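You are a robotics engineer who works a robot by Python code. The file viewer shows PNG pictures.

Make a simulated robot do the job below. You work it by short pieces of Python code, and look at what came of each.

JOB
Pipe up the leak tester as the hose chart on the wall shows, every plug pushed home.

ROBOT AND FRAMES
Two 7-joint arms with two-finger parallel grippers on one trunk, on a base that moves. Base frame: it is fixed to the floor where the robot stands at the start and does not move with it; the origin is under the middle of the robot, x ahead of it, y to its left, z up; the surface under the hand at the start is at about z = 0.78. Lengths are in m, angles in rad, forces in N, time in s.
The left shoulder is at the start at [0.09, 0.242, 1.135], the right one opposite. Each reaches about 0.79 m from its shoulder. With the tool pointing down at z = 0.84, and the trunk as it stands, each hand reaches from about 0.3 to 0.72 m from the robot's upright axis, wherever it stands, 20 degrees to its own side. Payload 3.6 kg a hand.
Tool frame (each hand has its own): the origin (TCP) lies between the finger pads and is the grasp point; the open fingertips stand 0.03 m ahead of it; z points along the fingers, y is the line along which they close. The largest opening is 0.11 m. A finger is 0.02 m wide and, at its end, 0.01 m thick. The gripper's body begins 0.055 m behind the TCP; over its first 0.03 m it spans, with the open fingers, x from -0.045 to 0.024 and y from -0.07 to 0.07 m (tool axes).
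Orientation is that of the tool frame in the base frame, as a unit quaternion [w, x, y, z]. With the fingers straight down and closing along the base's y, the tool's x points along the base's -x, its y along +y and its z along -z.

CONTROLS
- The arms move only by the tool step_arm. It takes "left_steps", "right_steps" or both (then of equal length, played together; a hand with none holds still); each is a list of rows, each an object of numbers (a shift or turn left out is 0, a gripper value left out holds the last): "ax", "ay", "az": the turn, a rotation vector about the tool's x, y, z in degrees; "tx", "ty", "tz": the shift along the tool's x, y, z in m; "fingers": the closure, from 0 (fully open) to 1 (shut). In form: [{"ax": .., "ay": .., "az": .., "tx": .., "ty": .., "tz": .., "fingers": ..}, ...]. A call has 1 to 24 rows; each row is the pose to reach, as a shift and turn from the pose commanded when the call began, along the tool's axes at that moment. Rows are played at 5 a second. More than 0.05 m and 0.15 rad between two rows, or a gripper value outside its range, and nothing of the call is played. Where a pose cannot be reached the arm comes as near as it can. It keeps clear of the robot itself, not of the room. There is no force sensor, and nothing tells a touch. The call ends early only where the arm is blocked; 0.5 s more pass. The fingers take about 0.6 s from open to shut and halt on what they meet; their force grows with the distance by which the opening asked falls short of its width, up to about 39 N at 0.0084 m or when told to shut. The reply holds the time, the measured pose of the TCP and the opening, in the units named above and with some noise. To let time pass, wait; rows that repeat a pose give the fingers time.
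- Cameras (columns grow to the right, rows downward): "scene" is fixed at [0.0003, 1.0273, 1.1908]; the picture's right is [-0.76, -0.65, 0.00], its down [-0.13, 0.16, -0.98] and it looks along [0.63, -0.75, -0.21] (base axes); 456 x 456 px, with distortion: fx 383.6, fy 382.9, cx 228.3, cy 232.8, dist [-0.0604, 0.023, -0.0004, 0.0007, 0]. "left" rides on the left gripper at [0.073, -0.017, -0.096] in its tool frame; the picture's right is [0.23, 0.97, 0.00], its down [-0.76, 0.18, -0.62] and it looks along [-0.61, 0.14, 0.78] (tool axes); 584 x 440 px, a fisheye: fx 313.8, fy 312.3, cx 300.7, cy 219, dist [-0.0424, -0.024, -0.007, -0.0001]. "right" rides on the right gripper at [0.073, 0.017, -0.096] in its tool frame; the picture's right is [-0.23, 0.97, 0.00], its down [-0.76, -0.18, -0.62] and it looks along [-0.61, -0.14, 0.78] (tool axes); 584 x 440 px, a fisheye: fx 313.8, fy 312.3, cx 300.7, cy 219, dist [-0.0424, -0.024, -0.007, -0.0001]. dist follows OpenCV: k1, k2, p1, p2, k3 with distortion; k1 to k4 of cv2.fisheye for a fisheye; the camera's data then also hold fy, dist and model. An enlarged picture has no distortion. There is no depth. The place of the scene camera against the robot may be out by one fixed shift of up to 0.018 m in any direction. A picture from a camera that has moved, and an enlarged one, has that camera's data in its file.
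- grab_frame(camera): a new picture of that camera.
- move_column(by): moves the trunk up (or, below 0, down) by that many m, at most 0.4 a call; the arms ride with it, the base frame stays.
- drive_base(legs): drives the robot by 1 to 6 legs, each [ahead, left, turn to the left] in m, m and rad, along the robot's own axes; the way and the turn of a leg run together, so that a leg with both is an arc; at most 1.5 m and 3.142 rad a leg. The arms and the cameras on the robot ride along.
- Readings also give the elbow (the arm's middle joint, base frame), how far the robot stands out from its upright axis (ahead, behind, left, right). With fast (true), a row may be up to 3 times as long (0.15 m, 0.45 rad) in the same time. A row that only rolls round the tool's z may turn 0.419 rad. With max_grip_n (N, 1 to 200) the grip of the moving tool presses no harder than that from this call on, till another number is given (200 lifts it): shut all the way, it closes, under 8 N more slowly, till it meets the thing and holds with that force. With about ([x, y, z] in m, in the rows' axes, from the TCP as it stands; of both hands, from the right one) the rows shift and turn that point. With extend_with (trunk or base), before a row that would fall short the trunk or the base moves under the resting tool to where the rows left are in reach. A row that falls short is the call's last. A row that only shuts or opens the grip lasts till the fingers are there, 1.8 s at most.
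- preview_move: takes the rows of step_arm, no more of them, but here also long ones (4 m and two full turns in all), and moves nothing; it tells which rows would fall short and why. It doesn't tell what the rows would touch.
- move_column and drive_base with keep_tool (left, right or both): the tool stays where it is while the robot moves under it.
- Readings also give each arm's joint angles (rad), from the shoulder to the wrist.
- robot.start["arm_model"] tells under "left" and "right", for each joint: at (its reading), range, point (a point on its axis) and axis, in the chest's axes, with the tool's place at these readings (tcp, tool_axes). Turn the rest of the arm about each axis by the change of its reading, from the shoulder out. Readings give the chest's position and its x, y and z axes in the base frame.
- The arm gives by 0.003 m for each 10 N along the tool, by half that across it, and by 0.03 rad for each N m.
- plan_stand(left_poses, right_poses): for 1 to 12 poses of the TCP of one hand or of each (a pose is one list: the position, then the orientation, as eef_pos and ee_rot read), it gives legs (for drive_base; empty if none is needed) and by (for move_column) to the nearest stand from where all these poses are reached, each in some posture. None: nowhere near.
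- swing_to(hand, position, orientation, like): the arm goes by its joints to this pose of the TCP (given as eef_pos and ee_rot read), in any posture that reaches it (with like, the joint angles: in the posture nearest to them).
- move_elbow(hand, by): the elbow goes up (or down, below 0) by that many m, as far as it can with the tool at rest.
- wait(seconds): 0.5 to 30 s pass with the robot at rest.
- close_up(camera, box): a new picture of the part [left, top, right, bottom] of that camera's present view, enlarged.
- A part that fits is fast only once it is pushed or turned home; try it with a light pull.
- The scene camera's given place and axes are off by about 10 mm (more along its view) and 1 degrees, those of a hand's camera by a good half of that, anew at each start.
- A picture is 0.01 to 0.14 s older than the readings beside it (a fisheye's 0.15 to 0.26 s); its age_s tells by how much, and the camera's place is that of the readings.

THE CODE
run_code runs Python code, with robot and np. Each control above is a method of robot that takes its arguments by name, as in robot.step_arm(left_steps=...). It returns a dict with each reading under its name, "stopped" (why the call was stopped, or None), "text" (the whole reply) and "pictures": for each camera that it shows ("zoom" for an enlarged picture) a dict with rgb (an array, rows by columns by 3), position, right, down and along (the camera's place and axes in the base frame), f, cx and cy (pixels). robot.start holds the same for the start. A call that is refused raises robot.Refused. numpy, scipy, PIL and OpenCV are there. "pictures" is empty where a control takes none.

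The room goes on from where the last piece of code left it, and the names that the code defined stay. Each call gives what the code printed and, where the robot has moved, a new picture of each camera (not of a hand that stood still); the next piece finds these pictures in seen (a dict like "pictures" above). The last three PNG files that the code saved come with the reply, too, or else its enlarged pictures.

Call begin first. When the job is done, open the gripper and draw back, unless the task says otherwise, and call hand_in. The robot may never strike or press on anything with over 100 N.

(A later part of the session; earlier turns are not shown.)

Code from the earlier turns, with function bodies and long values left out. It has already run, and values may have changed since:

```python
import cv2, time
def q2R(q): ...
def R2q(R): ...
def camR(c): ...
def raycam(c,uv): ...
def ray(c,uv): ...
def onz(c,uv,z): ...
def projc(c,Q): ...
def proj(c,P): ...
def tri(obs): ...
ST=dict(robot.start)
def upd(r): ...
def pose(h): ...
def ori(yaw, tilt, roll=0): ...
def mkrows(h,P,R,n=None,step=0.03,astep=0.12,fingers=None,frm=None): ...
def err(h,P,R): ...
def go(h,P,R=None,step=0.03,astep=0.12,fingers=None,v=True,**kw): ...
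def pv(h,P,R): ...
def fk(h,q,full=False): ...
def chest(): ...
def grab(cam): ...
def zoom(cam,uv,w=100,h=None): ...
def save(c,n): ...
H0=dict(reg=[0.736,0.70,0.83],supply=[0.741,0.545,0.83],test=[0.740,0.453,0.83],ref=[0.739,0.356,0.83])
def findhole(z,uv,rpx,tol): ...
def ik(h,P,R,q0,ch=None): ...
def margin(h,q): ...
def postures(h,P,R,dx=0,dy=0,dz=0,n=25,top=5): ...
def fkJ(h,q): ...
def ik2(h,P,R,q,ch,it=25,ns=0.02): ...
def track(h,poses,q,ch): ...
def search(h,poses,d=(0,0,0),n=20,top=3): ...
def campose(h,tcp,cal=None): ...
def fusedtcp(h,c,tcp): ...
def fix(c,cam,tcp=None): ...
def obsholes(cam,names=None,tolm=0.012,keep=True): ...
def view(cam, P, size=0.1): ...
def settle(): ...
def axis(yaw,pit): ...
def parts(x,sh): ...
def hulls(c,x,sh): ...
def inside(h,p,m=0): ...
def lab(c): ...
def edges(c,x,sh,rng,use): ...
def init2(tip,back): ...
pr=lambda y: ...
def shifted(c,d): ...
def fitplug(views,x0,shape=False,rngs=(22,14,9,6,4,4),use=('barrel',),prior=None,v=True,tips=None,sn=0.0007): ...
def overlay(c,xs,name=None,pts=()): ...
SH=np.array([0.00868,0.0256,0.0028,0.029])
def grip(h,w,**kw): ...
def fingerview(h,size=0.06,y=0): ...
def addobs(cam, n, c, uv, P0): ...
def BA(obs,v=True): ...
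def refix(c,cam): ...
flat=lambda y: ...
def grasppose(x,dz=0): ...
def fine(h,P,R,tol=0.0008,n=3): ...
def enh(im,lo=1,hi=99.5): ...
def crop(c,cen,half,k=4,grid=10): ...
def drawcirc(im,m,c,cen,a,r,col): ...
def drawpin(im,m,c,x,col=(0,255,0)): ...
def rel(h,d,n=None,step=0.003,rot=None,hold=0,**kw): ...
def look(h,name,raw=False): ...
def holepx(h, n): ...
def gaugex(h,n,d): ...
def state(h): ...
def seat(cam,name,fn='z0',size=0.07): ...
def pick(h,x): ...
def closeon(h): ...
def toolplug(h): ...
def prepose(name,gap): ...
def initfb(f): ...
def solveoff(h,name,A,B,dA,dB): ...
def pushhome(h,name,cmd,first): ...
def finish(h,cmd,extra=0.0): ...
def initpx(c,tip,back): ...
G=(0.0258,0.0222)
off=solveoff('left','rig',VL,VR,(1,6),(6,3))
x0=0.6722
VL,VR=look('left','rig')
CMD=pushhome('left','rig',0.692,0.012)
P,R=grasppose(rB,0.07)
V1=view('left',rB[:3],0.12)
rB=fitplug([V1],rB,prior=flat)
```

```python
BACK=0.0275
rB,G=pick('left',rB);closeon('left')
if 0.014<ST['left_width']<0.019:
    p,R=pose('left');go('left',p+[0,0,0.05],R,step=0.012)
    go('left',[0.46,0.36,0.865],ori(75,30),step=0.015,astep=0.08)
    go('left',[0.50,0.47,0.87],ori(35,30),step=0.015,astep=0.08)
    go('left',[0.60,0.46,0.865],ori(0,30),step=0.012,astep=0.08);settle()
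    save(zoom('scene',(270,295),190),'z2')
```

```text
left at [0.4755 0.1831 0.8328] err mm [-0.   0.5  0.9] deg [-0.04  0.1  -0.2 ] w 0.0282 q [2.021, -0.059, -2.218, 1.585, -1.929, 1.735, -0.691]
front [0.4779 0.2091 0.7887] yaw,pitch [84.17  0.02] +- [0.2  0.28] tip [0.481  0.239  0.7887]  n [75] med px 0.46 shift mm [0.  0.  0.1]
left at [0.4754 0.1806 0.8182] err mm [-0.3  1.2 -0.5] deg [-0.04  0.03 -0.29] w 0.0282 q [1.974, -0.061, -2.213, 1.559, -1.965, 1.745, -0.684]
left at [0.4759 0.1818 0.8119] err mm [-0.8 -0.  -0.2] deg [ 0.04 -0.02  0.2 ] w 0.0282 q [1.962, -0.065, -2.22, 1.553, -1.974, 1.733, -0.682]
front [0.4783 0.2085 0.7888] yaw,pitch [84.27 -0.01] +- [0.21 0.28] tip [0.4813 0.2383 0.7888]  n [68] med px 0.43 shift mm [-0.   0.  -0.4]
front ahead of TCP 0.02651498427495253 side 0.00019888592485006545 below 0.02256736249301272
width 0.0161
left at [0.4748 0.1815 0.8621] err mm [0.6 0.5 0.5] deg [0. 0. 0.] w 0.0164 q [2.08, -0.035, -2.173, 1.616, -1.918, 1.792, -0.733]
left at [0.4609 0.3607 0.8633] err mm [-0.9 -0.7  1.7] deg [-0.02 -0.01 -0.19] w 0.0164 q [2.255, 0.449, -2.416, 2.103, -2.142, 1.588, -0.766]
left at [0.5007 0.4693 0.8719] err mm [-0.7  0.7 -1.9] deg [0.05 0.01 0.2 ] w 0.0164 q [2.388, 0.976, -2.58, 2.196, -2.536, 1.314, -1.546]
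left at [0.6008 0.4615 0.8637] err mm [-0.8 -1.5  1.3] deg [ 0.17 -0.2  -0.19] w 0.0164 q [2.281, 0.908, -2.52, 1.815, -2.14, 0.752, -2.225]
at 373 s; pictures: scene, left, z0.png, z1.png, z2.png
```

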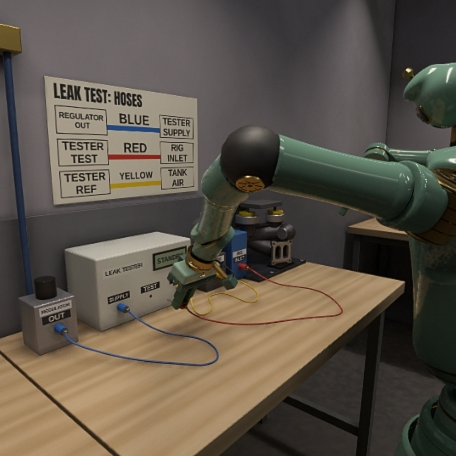

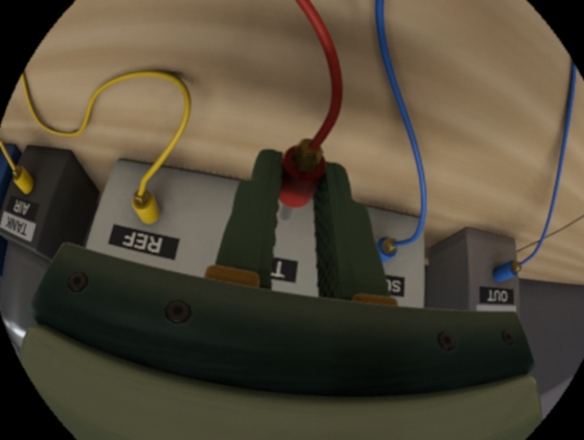

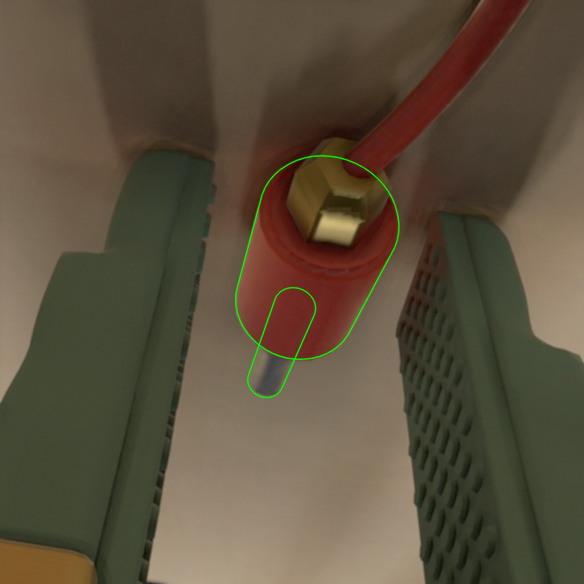

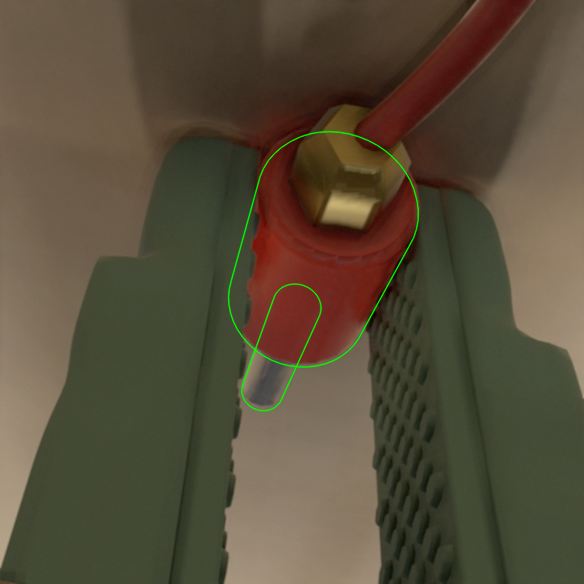

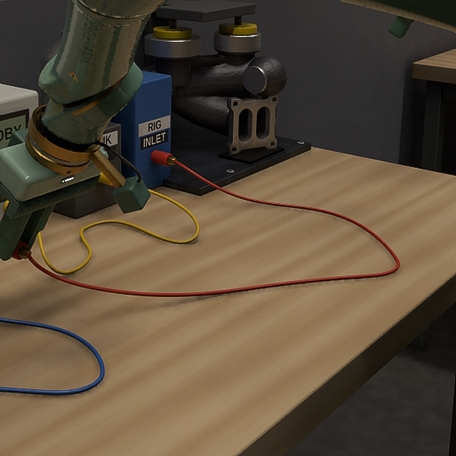

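```python
G=(0.0265,0.0229)
pv('left',H0['test']+[-G[0]+0.008,0,G[1]],ori(0,30))
go('left',prepose('test',0.015),ori(0,30),step=0.012)
go('right',[0.55,0.10,0.99],ori(20,30))
pv('right',[0.635,0.23,0.905],ori(35,30))
go('right',[0.635,0.23,0.905],ori(35,30));settle()
VL,VR=look('left','test')
```

```text
every row is in reach
left at [0.6574 0.4555 0.853 ] err mm [ 1.3 -0.3 -0.1] deg [-0.2   0.02  0.3 ] w 0.0164 q [2.051, 0.812, -2.297, 1.531, -2.019, 0.771, -2.431]
right at [0.5504 0.0995 0.991 ] err mm [-0.4  0.5 -1. ] deg [-0.01 -0.12  0.09] w 0.0 q [2.128, 0.375, -1.822, 1.873, -2.187, 1.36, -2.286]
every row is in reach
right at [0.6346 0.2308 0.9039] err mm [ 0.4 -0.8  1.1] deg [0.03 0.15 0.07] w 0.0 q [1.84, -0.073, -1.819, 1.108, -2.037, 1.098, -2.754]
tip-hole by readings mm [-15.    0.3  -0.4]
at 379 s; pictures: scene, right, left, z0.png, z1.png, z2.png
```

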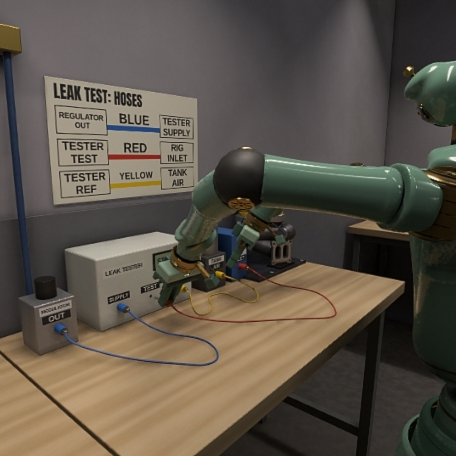

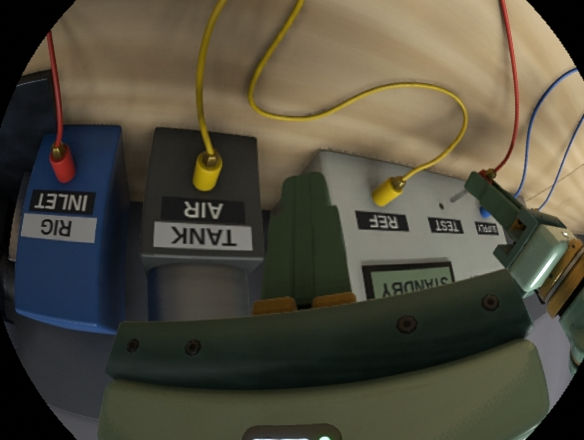

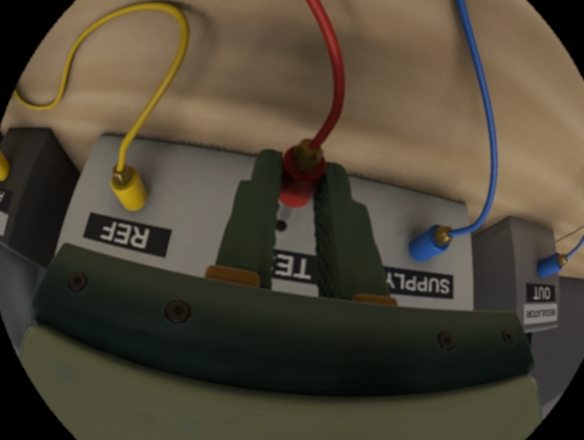

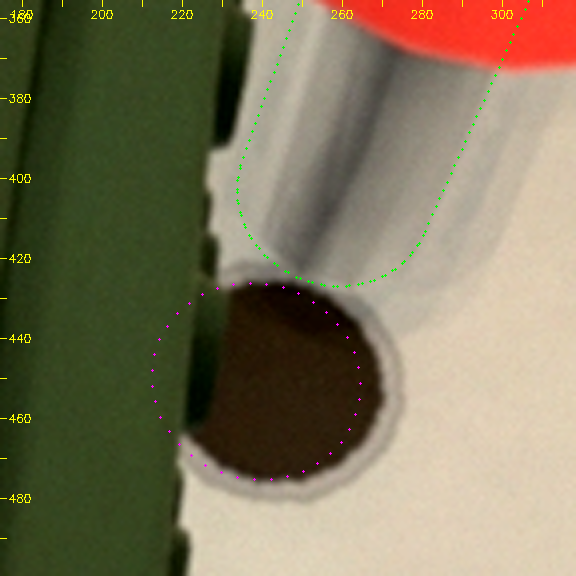

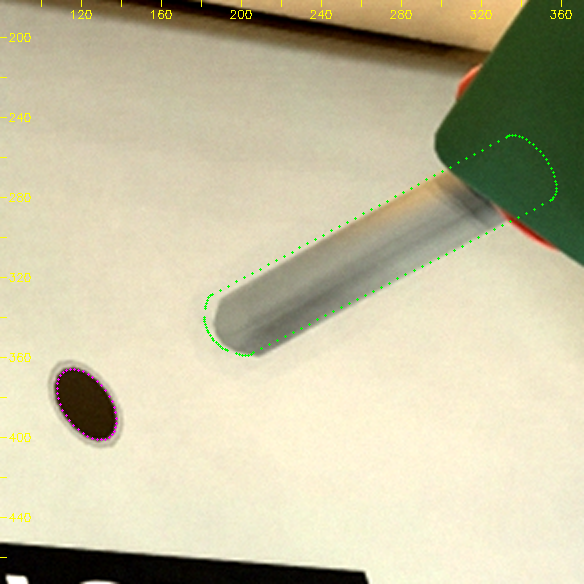

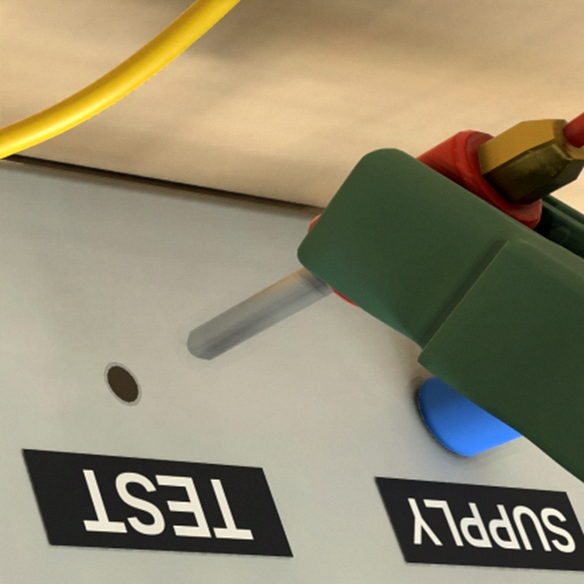

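```python
off=solveoff('left','test',VL,VR,(-5,-2),(5,0))
rel('left',[-off[0]-0.003,-off[1],-off[2]]);settle()
VL,VR=look('left','test')
```

```text
tip-hole mm [-16.44  -0.53   0.14] resid px [-0.   0.8 -0.1 -1.1]
left moved [14.3 -1.5  0.6] at [0.673  0.4542 0.853 ] w 0.0163
tip-hole by readings mm [-0.8 -0.8  0.6]
at 381 s; pictures: scene, left, z0.png, z1.png, z2.png
```

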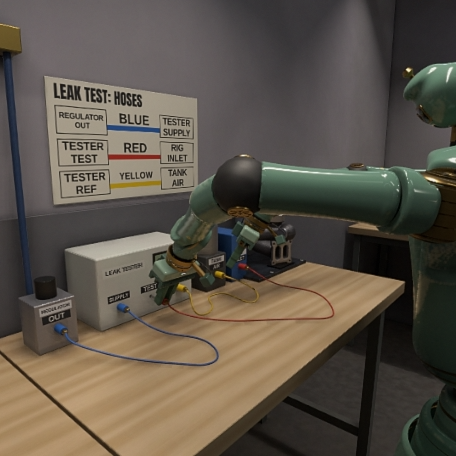

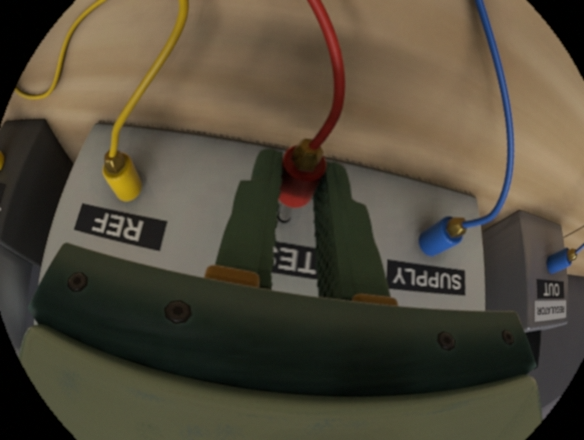

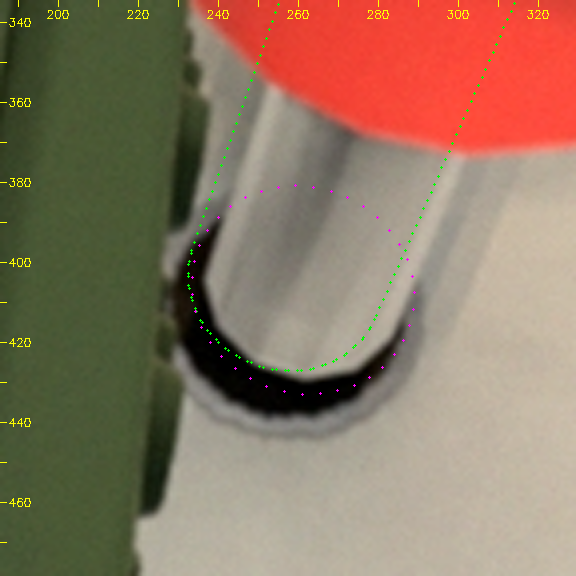

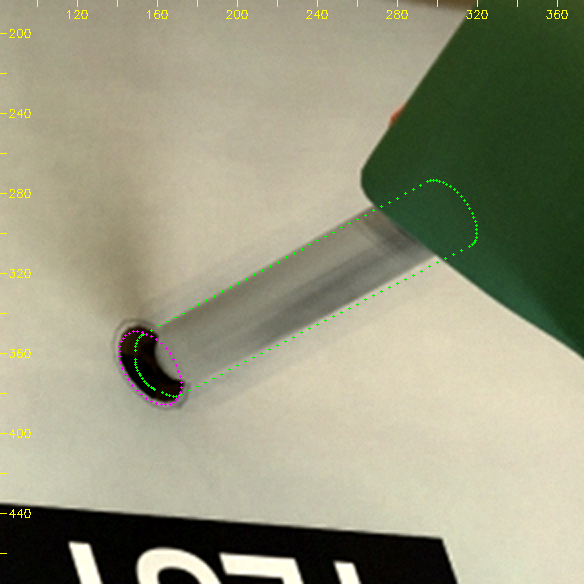

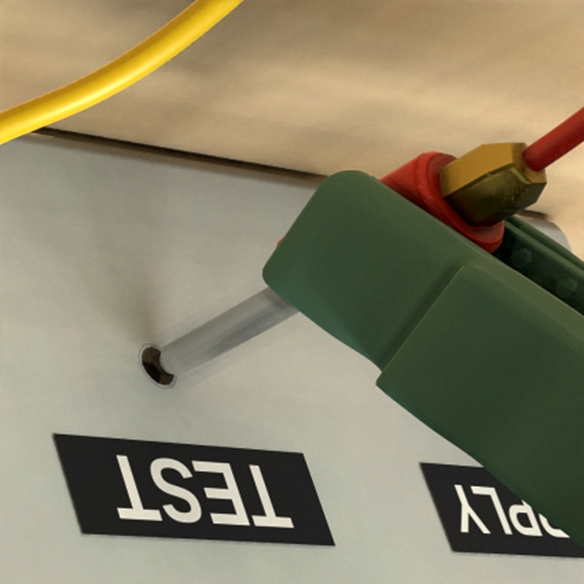

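```python
off=solveoff('left','test',VL,VR,(7.5,-3.5),(9,-3))
x0=0.672
rel('left',[0.002,-off[1],-off[2]]);rel('left',[0.017,0,0],step=0.002);settle();CMD=x0+0.019
VL,VR=look('left','test')
```

```text
tip-hole mm [-2.14 -0.02  0.49] resid px [-0.   0.2 -0.  -0.2]
left moved [ 2.7  0.6 -1.3] at [0.6755 0.455  0.852 ] w 0.0163
left moved [14.6  0.3  0.9] at [0.6901 0.4553 0.8529] w 0.0163
tip-hole by readings mm [16.4  0.  -0.2]
at 385 s; pictures: scene, left, z0.png, z1.png, z2.png
```

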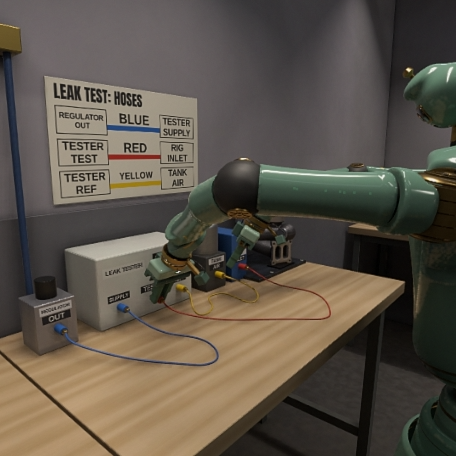

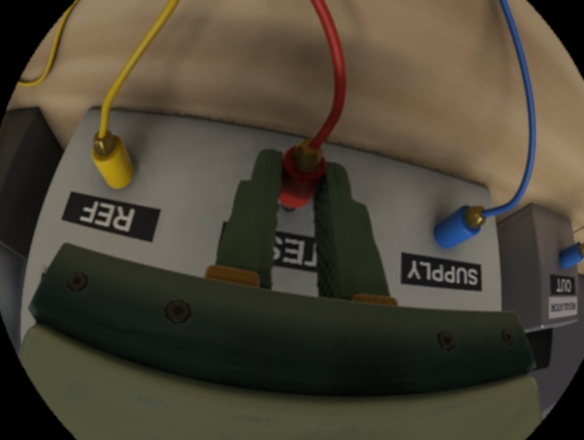

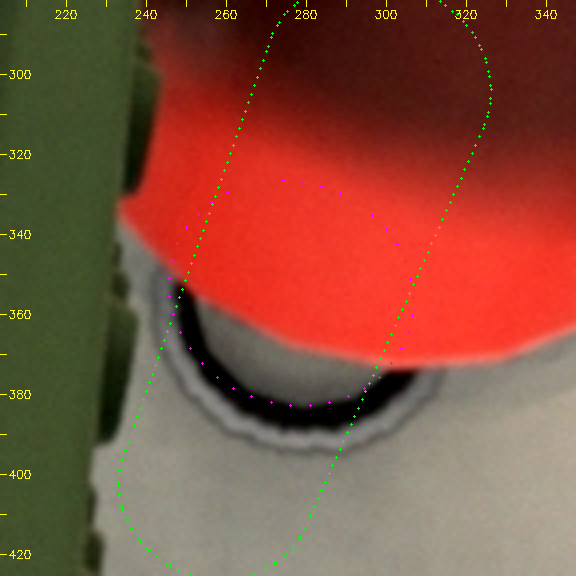

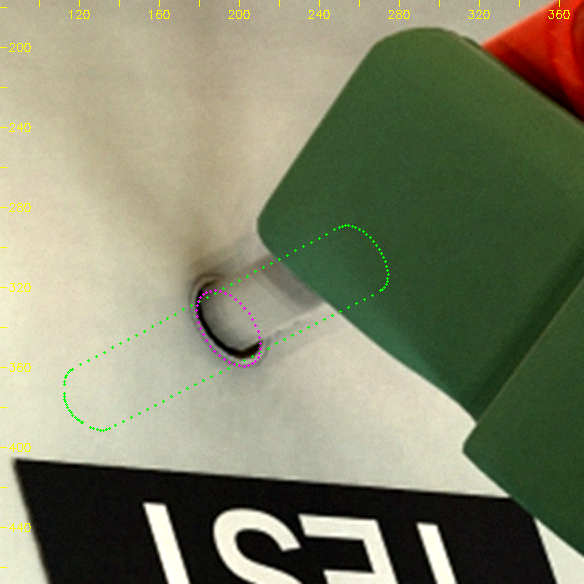

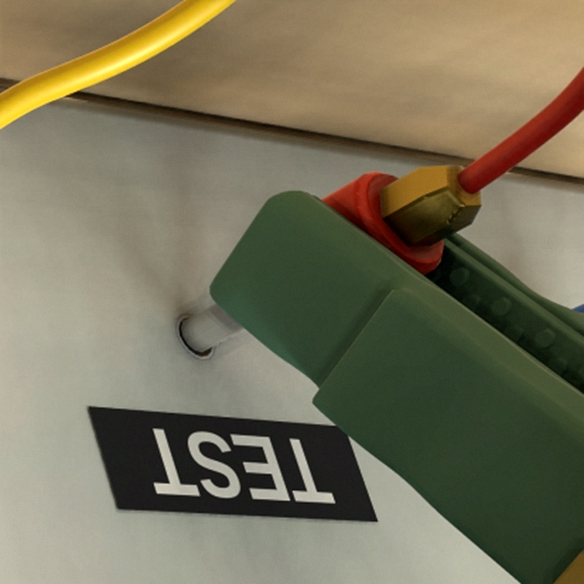

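```python
CMD=pushhome('left','test',0.6915,0.012)
if abs(H0['test'][0]-G[0]-pose('left')[0][0])<0.002:
    finish('left',CMD);c,x=seat('right','test');overlay(c,[x],'z1');save(zoom('scene',(200,300),260),'z2')
else: look('left','test')
```

```text
left moved [ 7.2  0.  -1. ] at [0.6973 0.4553 0.8518] w 0.0163
left moved [ 3.1 -0.3  1.2] at [0.7005 0.455  0.853 ] w 0.0163
   lag mm 4.9 to go 3.1
left moved [ 0.3  0.5 -0.2] at [0.7009 0.4554 0.8528] w 0.0163
   lag mm 6.6 to go 2.8
left moved [ 2.5 -0.4 -0.7] at [0.7034 0.455  0.8521] w 0.0163
   lag mm 6.1 to go 0.3
left moved [0.2 0.1 0.2] at [0.7036 0.4551 0.8522] w 0.0163
   lag mm 7.9 to go 0.1
left moved [0.1 0.  0.1] at [0.7037 0.4551 0.8523] w 0.0163
   lag mm 9.8 to go -0.0
stalled
    [0.7037 0.4551 0.8524] fk [0.704  0.4553 0.8544] [ 0.03  0.82 -0.11] chest [0.0872 0.1214 1.1161] [0.0111, 0.121, -0.003]
left moved [-0.5  0.  -0.8] at [0.7032 0.4551 0.8516] w 0.0163
after light pull moved mm -0.6
    [0.7031 0.4551 0.8516] fk [0.7029 0.4545 0.8524] [ 0.17 -0.27 -0.19] chest [0.0903 0.1204 1.1144] [0.0112, 0.121, -0.003]
left moved [0.  0.1 0. ] at [0.7031 0.4552 0.8516] w 0.0163
    [0.7014 0.4565 0.8521] fk [0.6997 0.4544 0.8522] [ 0.06 -0.27 -0.22] chest [0.0887 0.1201 1.1152] [0.0112, 0.121, -0.003]
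left moved [-12.3  -1.5  34.7] at [0.6891 0.455  0.8868] w 0.0285
front [0.7304 0.4552 0.8299] yaw,pitch [-3.83  2.79] +- [1.86 0.82] tip [0.7603 0.4532 0.8314]  n [89] med px 0.02 shift mm [-0.   0.1  0.6]
test gap mm -0.23
at 399 s; pictures: scene, left, z0.png, z1.png, z2.png
```

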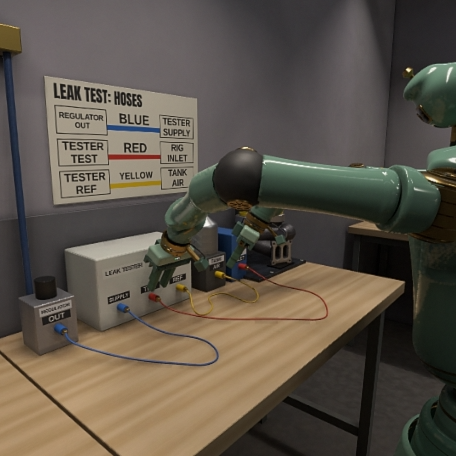

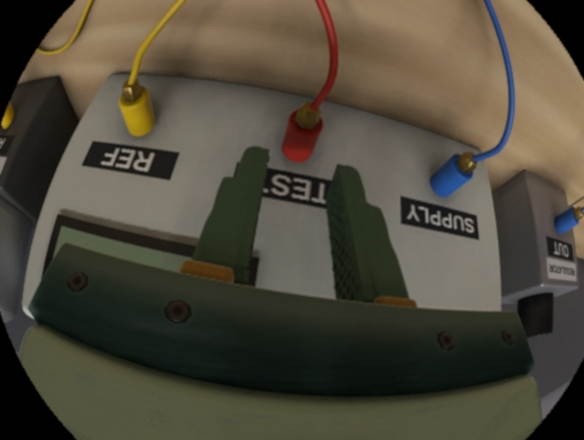

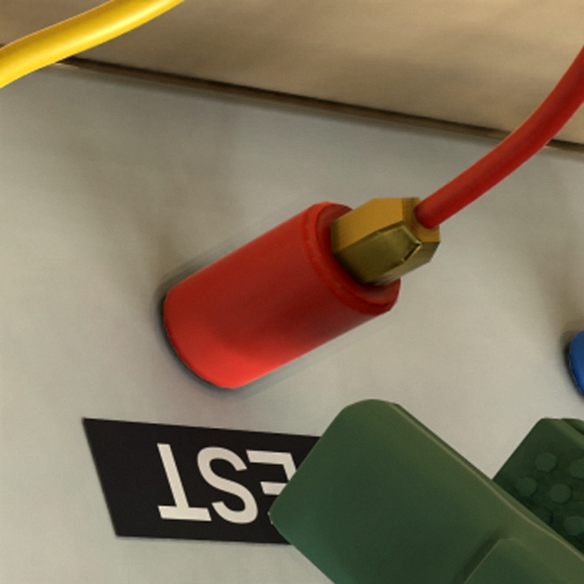

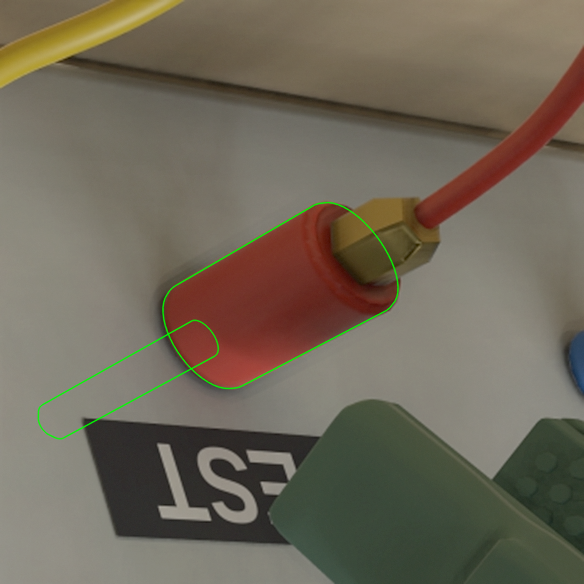

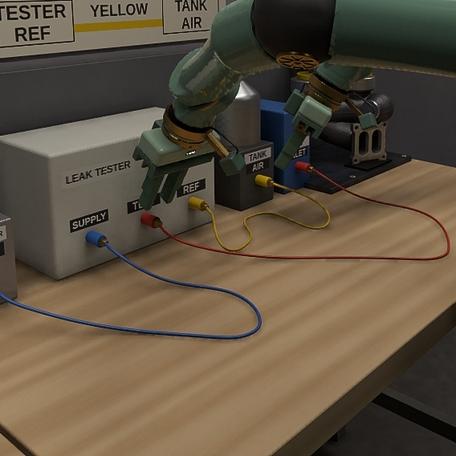

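```python
go('right',[0.55,0.10,0.99],ori(10,30));go('right',[0.50,-0.15,1.06],ori(0,25),fingers=0)
go('left',[0.62,0.44,0.94],ori(5,30));go('left',[0.60,0.38,1.07],ori(50,15),fingers=0)
pv('left',[0.705,0.36,1.06],ori(85,5))
```

```text
right at [0.5515 0.0993 0.9909] err mm [-1.5  0.7 -0.9] deg [ 0.11 -0.33 -0.07] w 0.0 q [2.178, 0.318, -1.861, 1.855, -2.196, 1.426, -2.119]
right at [ 0.4987 -0.1507  1.062 ] err mm [ 1.3  0.7 -2. ] deg [-0.31 -0.04 -0.19] w 0.1098 q [2.501, 1.079, -1.946, 2.162, -2.037, 1.655, -2.587]
left at [0.6189 0.4388 0.9403] err mm [ 1.1  1.2 -0.3] deg [ 0.01 -0.17  0.13] w 0.0285 q [2.215, 0.93, -2.18, 1.778, -2.14, 1.121, -2.407]
left at [0.6019 0.3812 1.0715] err mm [-1.9 -1.2 -1.5] deg [-0.01  0.09 -0.12] w 0.1101 q [2.424, 0.592, -2.112, 1.48, -1.868, 1.803, -2.086]
left hand would fall short: row 6 (row 6: the arm is stretched; short by 0.006 m and 0.035 rad; the last pose is in reach with the trunk moved by -0.05 m; with extend_with the robot looks for a place from which the rows are in reach)
at 406 s; pictures: scene, right, left
```

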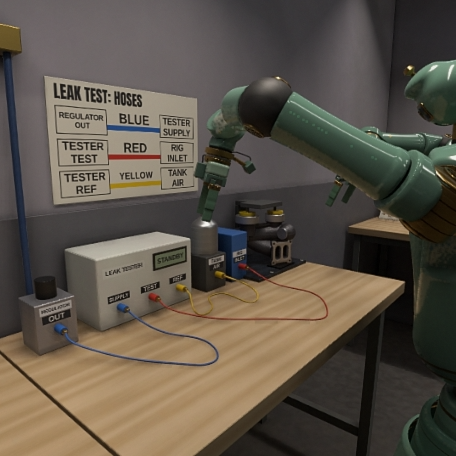

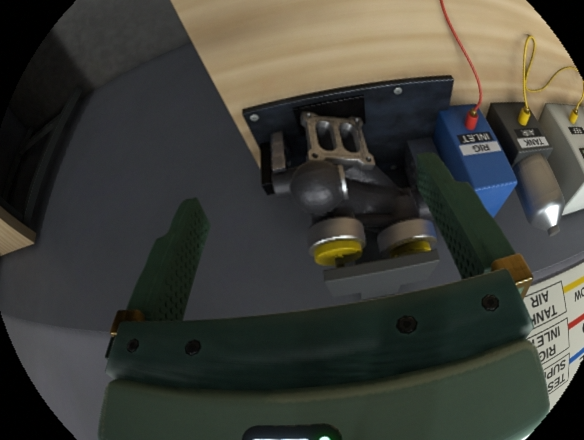

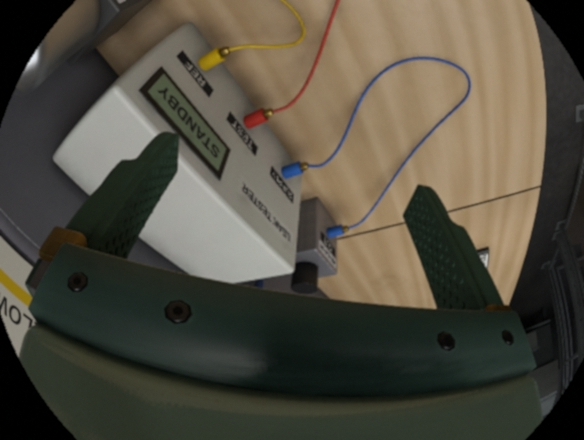

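```python
pv('left',[0.685,0.39,1.04],ori(92,5))
go('left',[0.685,0.39,1.04],ori(92,5));settle()
def seatviews(cam,names,fn):
    ims=[]
    for n in names:
        Hh=H0[n];c=view(cam,Hh-[0.01,0,0],0.06)
        im=enh(c['rgb'],0.2,99.8);u=proj(c,Hh-[0.008,0,0]).astype(int);x0,y0=np.clip(u-170,0,584-340)
        im=cv2.resize(im[y0:y0+340,x0:x0+340],(400,400),interpolation=cv2.INTER_CUBIC);cv2.putText(im,n,(5,20),0,0.7,(0,255,0),2);ims.append(im)
        fitplug([c],np.r_[Hh,0,0],prior=lambda y:[(y[1]-Hh[1])/0.0003,(y[2]-Hh[2])/0.0003,y[3]/0.02,y[4]/0.02],rngs=(12,8,5,4),sn=0.001)
    print('camera',c['position'])
    save(np.vstack([np.hstack(ims[i:i+2]) for i in range(0,len(ims),2)]),fn)
seatviews('left',['ref','test','supply','reg'],'z0')
```

```text
every row is in reach
left at [0.6833 0.3892 1.0384] err mm [1.7 0.8 1.6] deg [ 0.14 -0.39 -0.04] w 0.1101 q [2.135, 0.272, -2.128, 0.611, -1.749, 1.997, -1.943]
front [0.7284 0.3603 0.8299] yaw,pitch [-0.06 -0.54] +- [0.22 0.87] tip [0.7584 0.3602 0.8296]  n [90] med px 0.48 shift mm [ 0.  -0.7  1.8]
front [0.7307 0.4553 0.8299] yaw,pitch [0.33 0.31] +- [0.49 0.94] tip [0.7607 0.4554 0.8301]  n [81] med px 0.11 shift mm [-0.  -0.6  0.8]
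front [0.7283 0.5503 0.8298] yaw,pitch [-0.   -0.05] +- [0.64 0.79] tip [0.7583 0.5503 0.8298]  n [73] med px 0.51 shift mm [ 0.  -1.1  1. ]
front [0.7281 0.7054 0.8299] yaw,pitch [0.14 0.17] +- [0.87 0.69] tip [0.7581 0.7055 0.8299]  n [57] med px 0.52 shift mm [ 0.  -0.6  0.6]
camera [0.7013 0.3159 1.1246]
at 409 s; pictures: scene, left, z0.png
```

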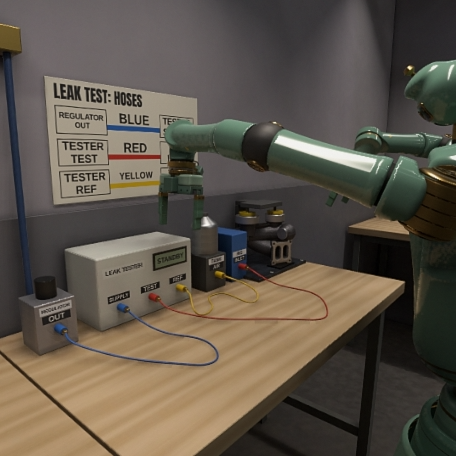

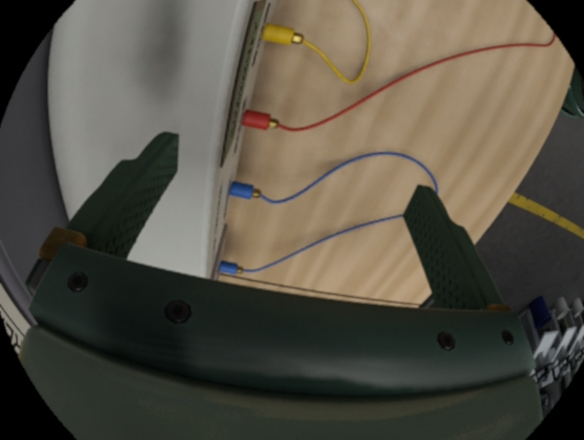

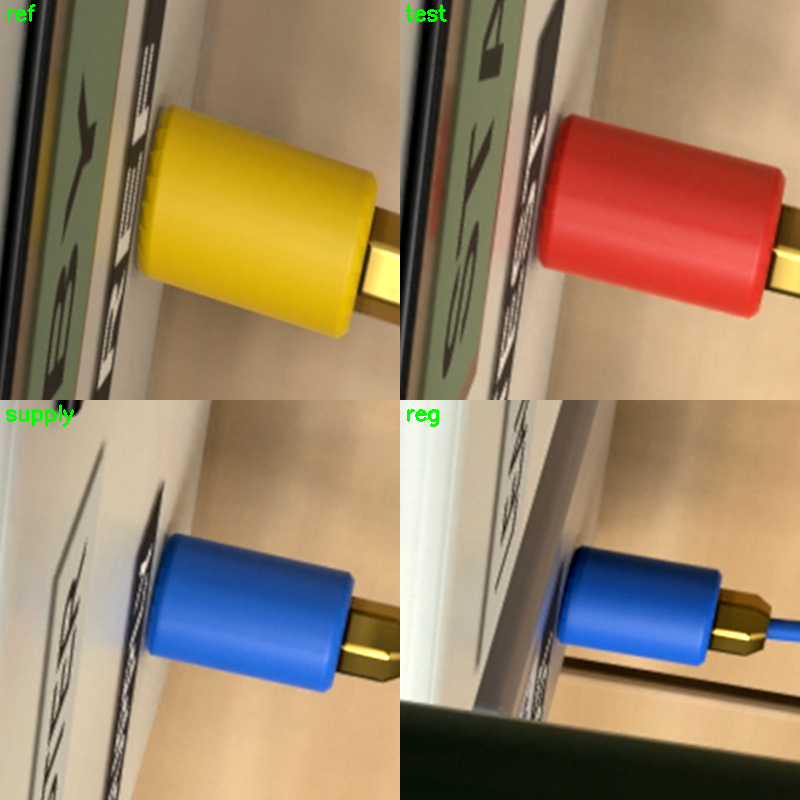

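```python
def seatov(cam,names,fn):
    ims=[]
    for n in names:
        Hh=H0[n];c=view(cam,Hh-[0.01,0,0],0.06)
        im=enh(c['rgb'],0.2,99.8)
        uv=hulls(c,np.r_[Hh,0,0],SH)['barrel'][1];cv2.polylines(im,[np.round(uv*16).astype(np.int32)],True,(0,255,0),1,cv2.LINE_AA,4)
        L=proj(c,[[Hh[0],Hh[1]+d,0.781] for d in(-0.05,0.15)]);cv2.line(im,tuple(np.round(L[0]*16).astype(int).tolist()),tuple(np.round(L[1]*16).astype(int).tolist()),(255,0,255),1,cv2.LINE_AA,4)
        u=proj(c,Hh-[0.008,0,0]).astype(int);x0,y0=np.clip(u-170,0,584-340)
        print(n,'px per mm',np.linalg.norm(proj(c,Hh)-proj(c,Hh+[0.001,0,0]))*450/340)
        im=cv2.resize(im[y0:y0+340,x0:x0+340],(450,450),interpolation=cv2.INTER_CUBIC);cv2.putText(im,n,(5,20),0,0.7,(0,255,0),2);ims.append(im)
    save(np.vstack([np.hstack(ims[i:i+2]) for i in range(0,len(ims),2)]),fn)
seatov('left',['ref','test','supply','reg'],'z0')
```

```text
ref px per mm 9.580774785096438
test px per mm 9.789404435200813
supply px per mm 8.09830106043919
reg px per mm 6.329239934072626
at 409 s; pictures: z0.png
```

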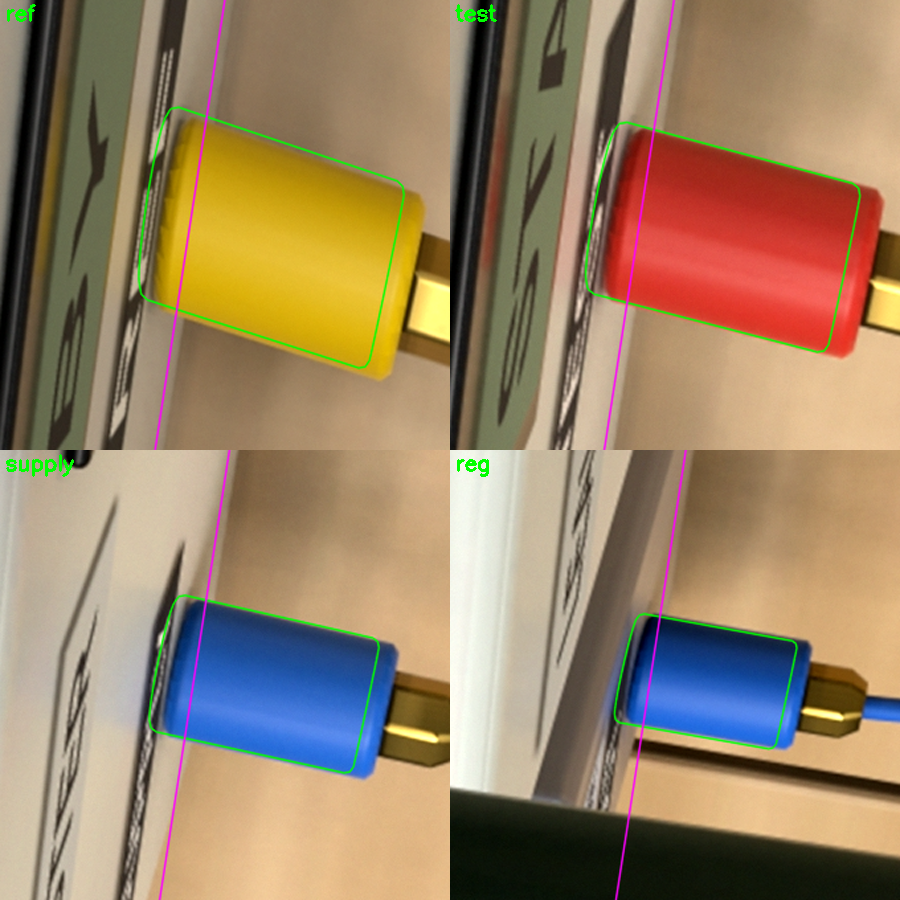

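```python
go('right',[0.45,-0.24,1.06],ori(0,25))
go('left',[0.64,0.30,1.07],ori(90,0))
pv('left',[0.64,0.12,1.06],ori(90,0))
go('left',[0.64,0.12,1.06],ori(90,0));settle()
seatov('left',['rig','tank','ref','test'],'z0')
```

```text
right at [ 0.4502 -0.2405  1.0608] err mm [-0.2  0.5 -0.8] deg [-0.2   0.07 -0.16] w 0.1098 q [2.606, 1.44, -1.993, 2.251, -2.128, 1.815, -2.915]
left at [0.6422 0.3006 1.0694] err mm [-2.2 -0.6  0.6] deg [-0.16  0.16 -0.  ] w 0.1101 q [2.246, 0.325, -1.998, 0.988, -1.702, 1.946, -1.625]
every row is in reach
left at [0.6381 0.1188 1.0599] err mm [1.9 1.2 0.1] deg [-0.08  0.08 -0.  ] w 0.1101 q [2.126, -0.239, -1.997, 0.41, -1.686, 2.072, -1.66]
rig px per mm 9.450552189175085
tank px per mm 9.006298291435574
ref px per mm 6.965031141616726
test px per mm 6.141347194119988
at 414 s; pictures: scene, right, left, z0.png
```

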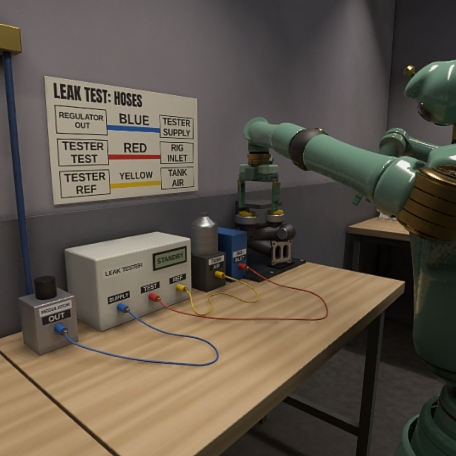

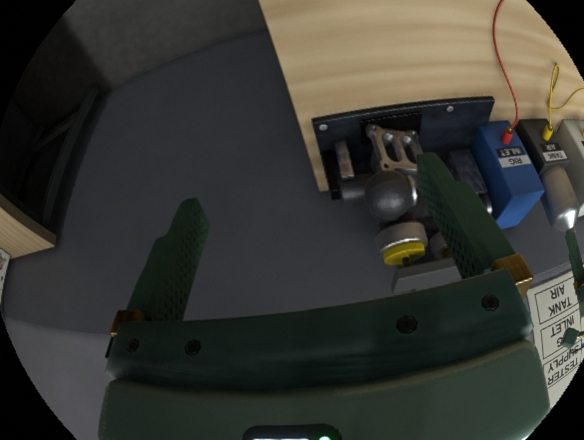

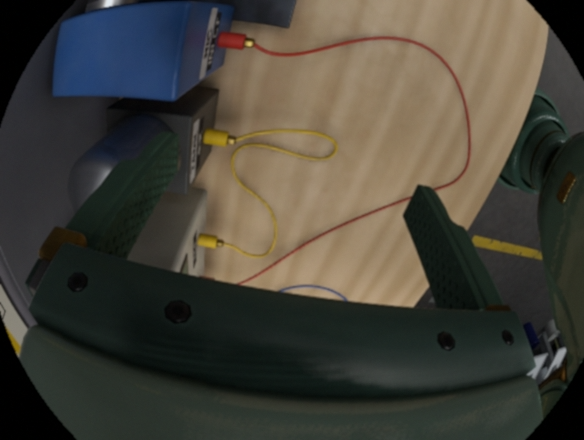

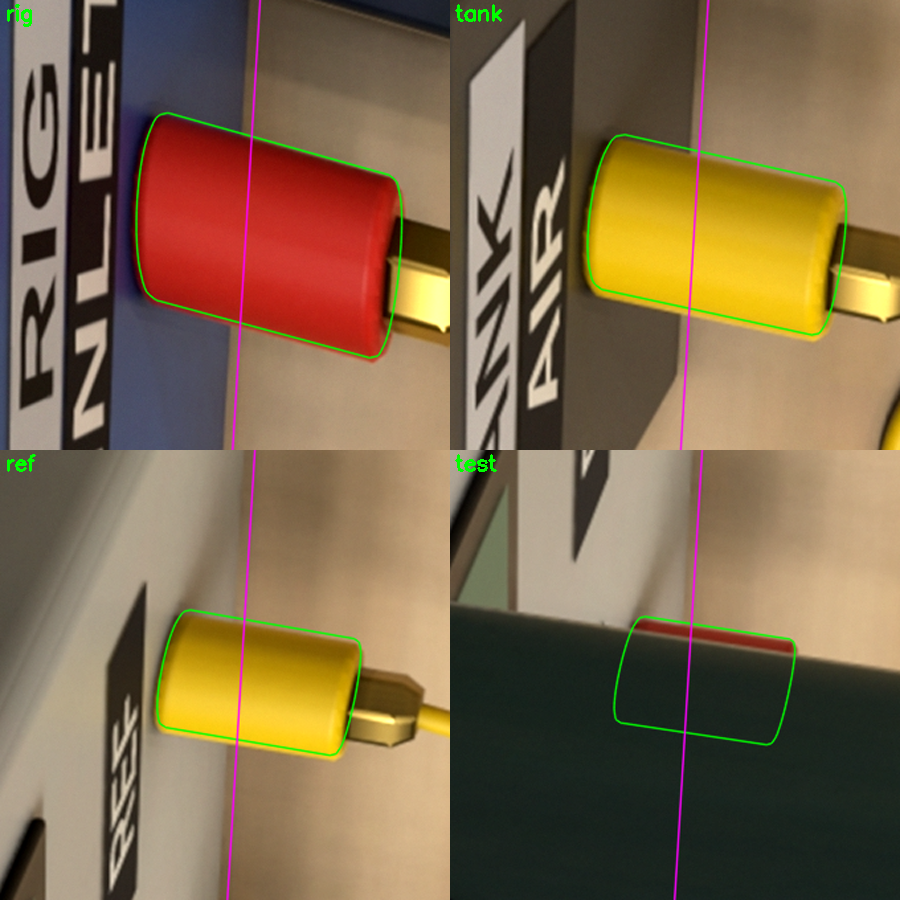

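```python
go('left',[0.54,0.25,1.10],ori(50,10));go('left',[0.45,0.36,1.14],ori(15,20))
upd(robot.wait(seconds=3))
print(ST['left_width'],ST['right_width'],ST['left_eef_pos'],ST['right_eef_pos'])
save(zoom('scene',(125,300),220),'z0');save(zoom('scene',(250,275),190),'z1');save(zoom('scene',(120,150),190),'z2')
```

```text
left at [0.539  0.2505 1.1003] err mm [ 1.  -0.5 -0.3] deg [0.24 0.24 0.04] w 0.1101 q [2.457, 0.408, -1.955, 1.576, -1.733, 1.885, -1.834]
left at [0.4508 0.3607 1.1398] err mm [-0.8 -0.7  0.2] deg [-0.05 -0.15  0.17] w 0.1101 q [2.698, 0.916, -1.915, 2.115, -1.878, 1.929, -2.393]
0.1101 0.1098 [0.4509, 0.361, 1.1396] [0.4508, -0.2416, 1.0613]
at 420 s; pictures: scene, left, z0.png, z1.png, z2.png
```

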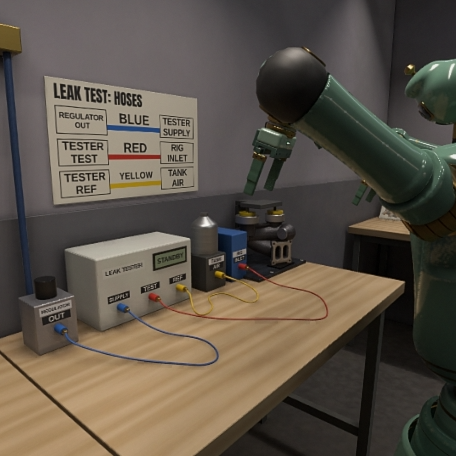

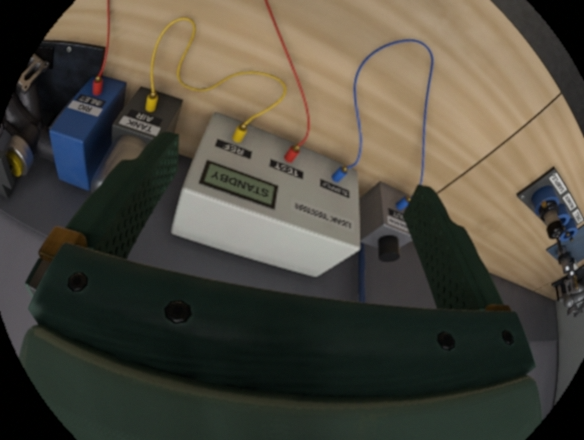

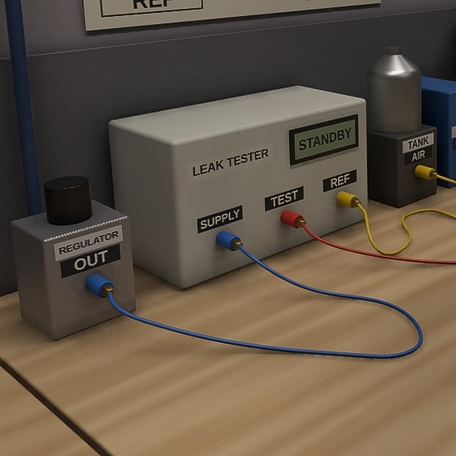

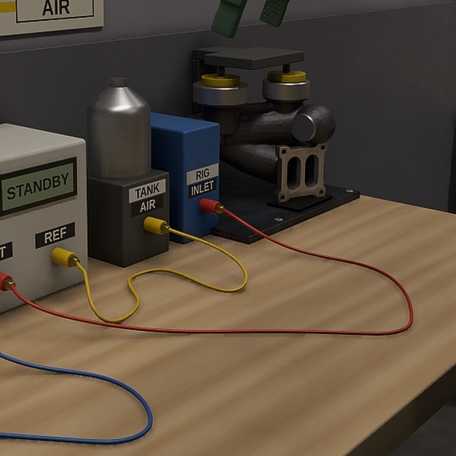

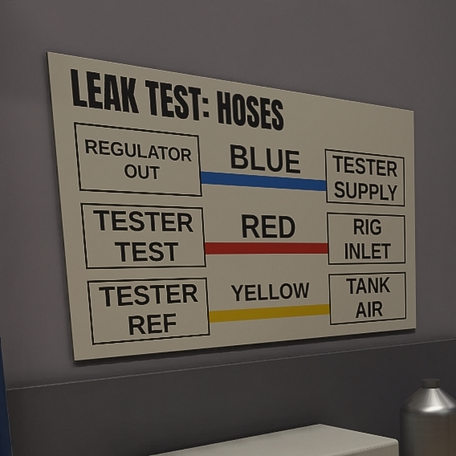

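Request:
hand_in()

```text
Handed in.
```

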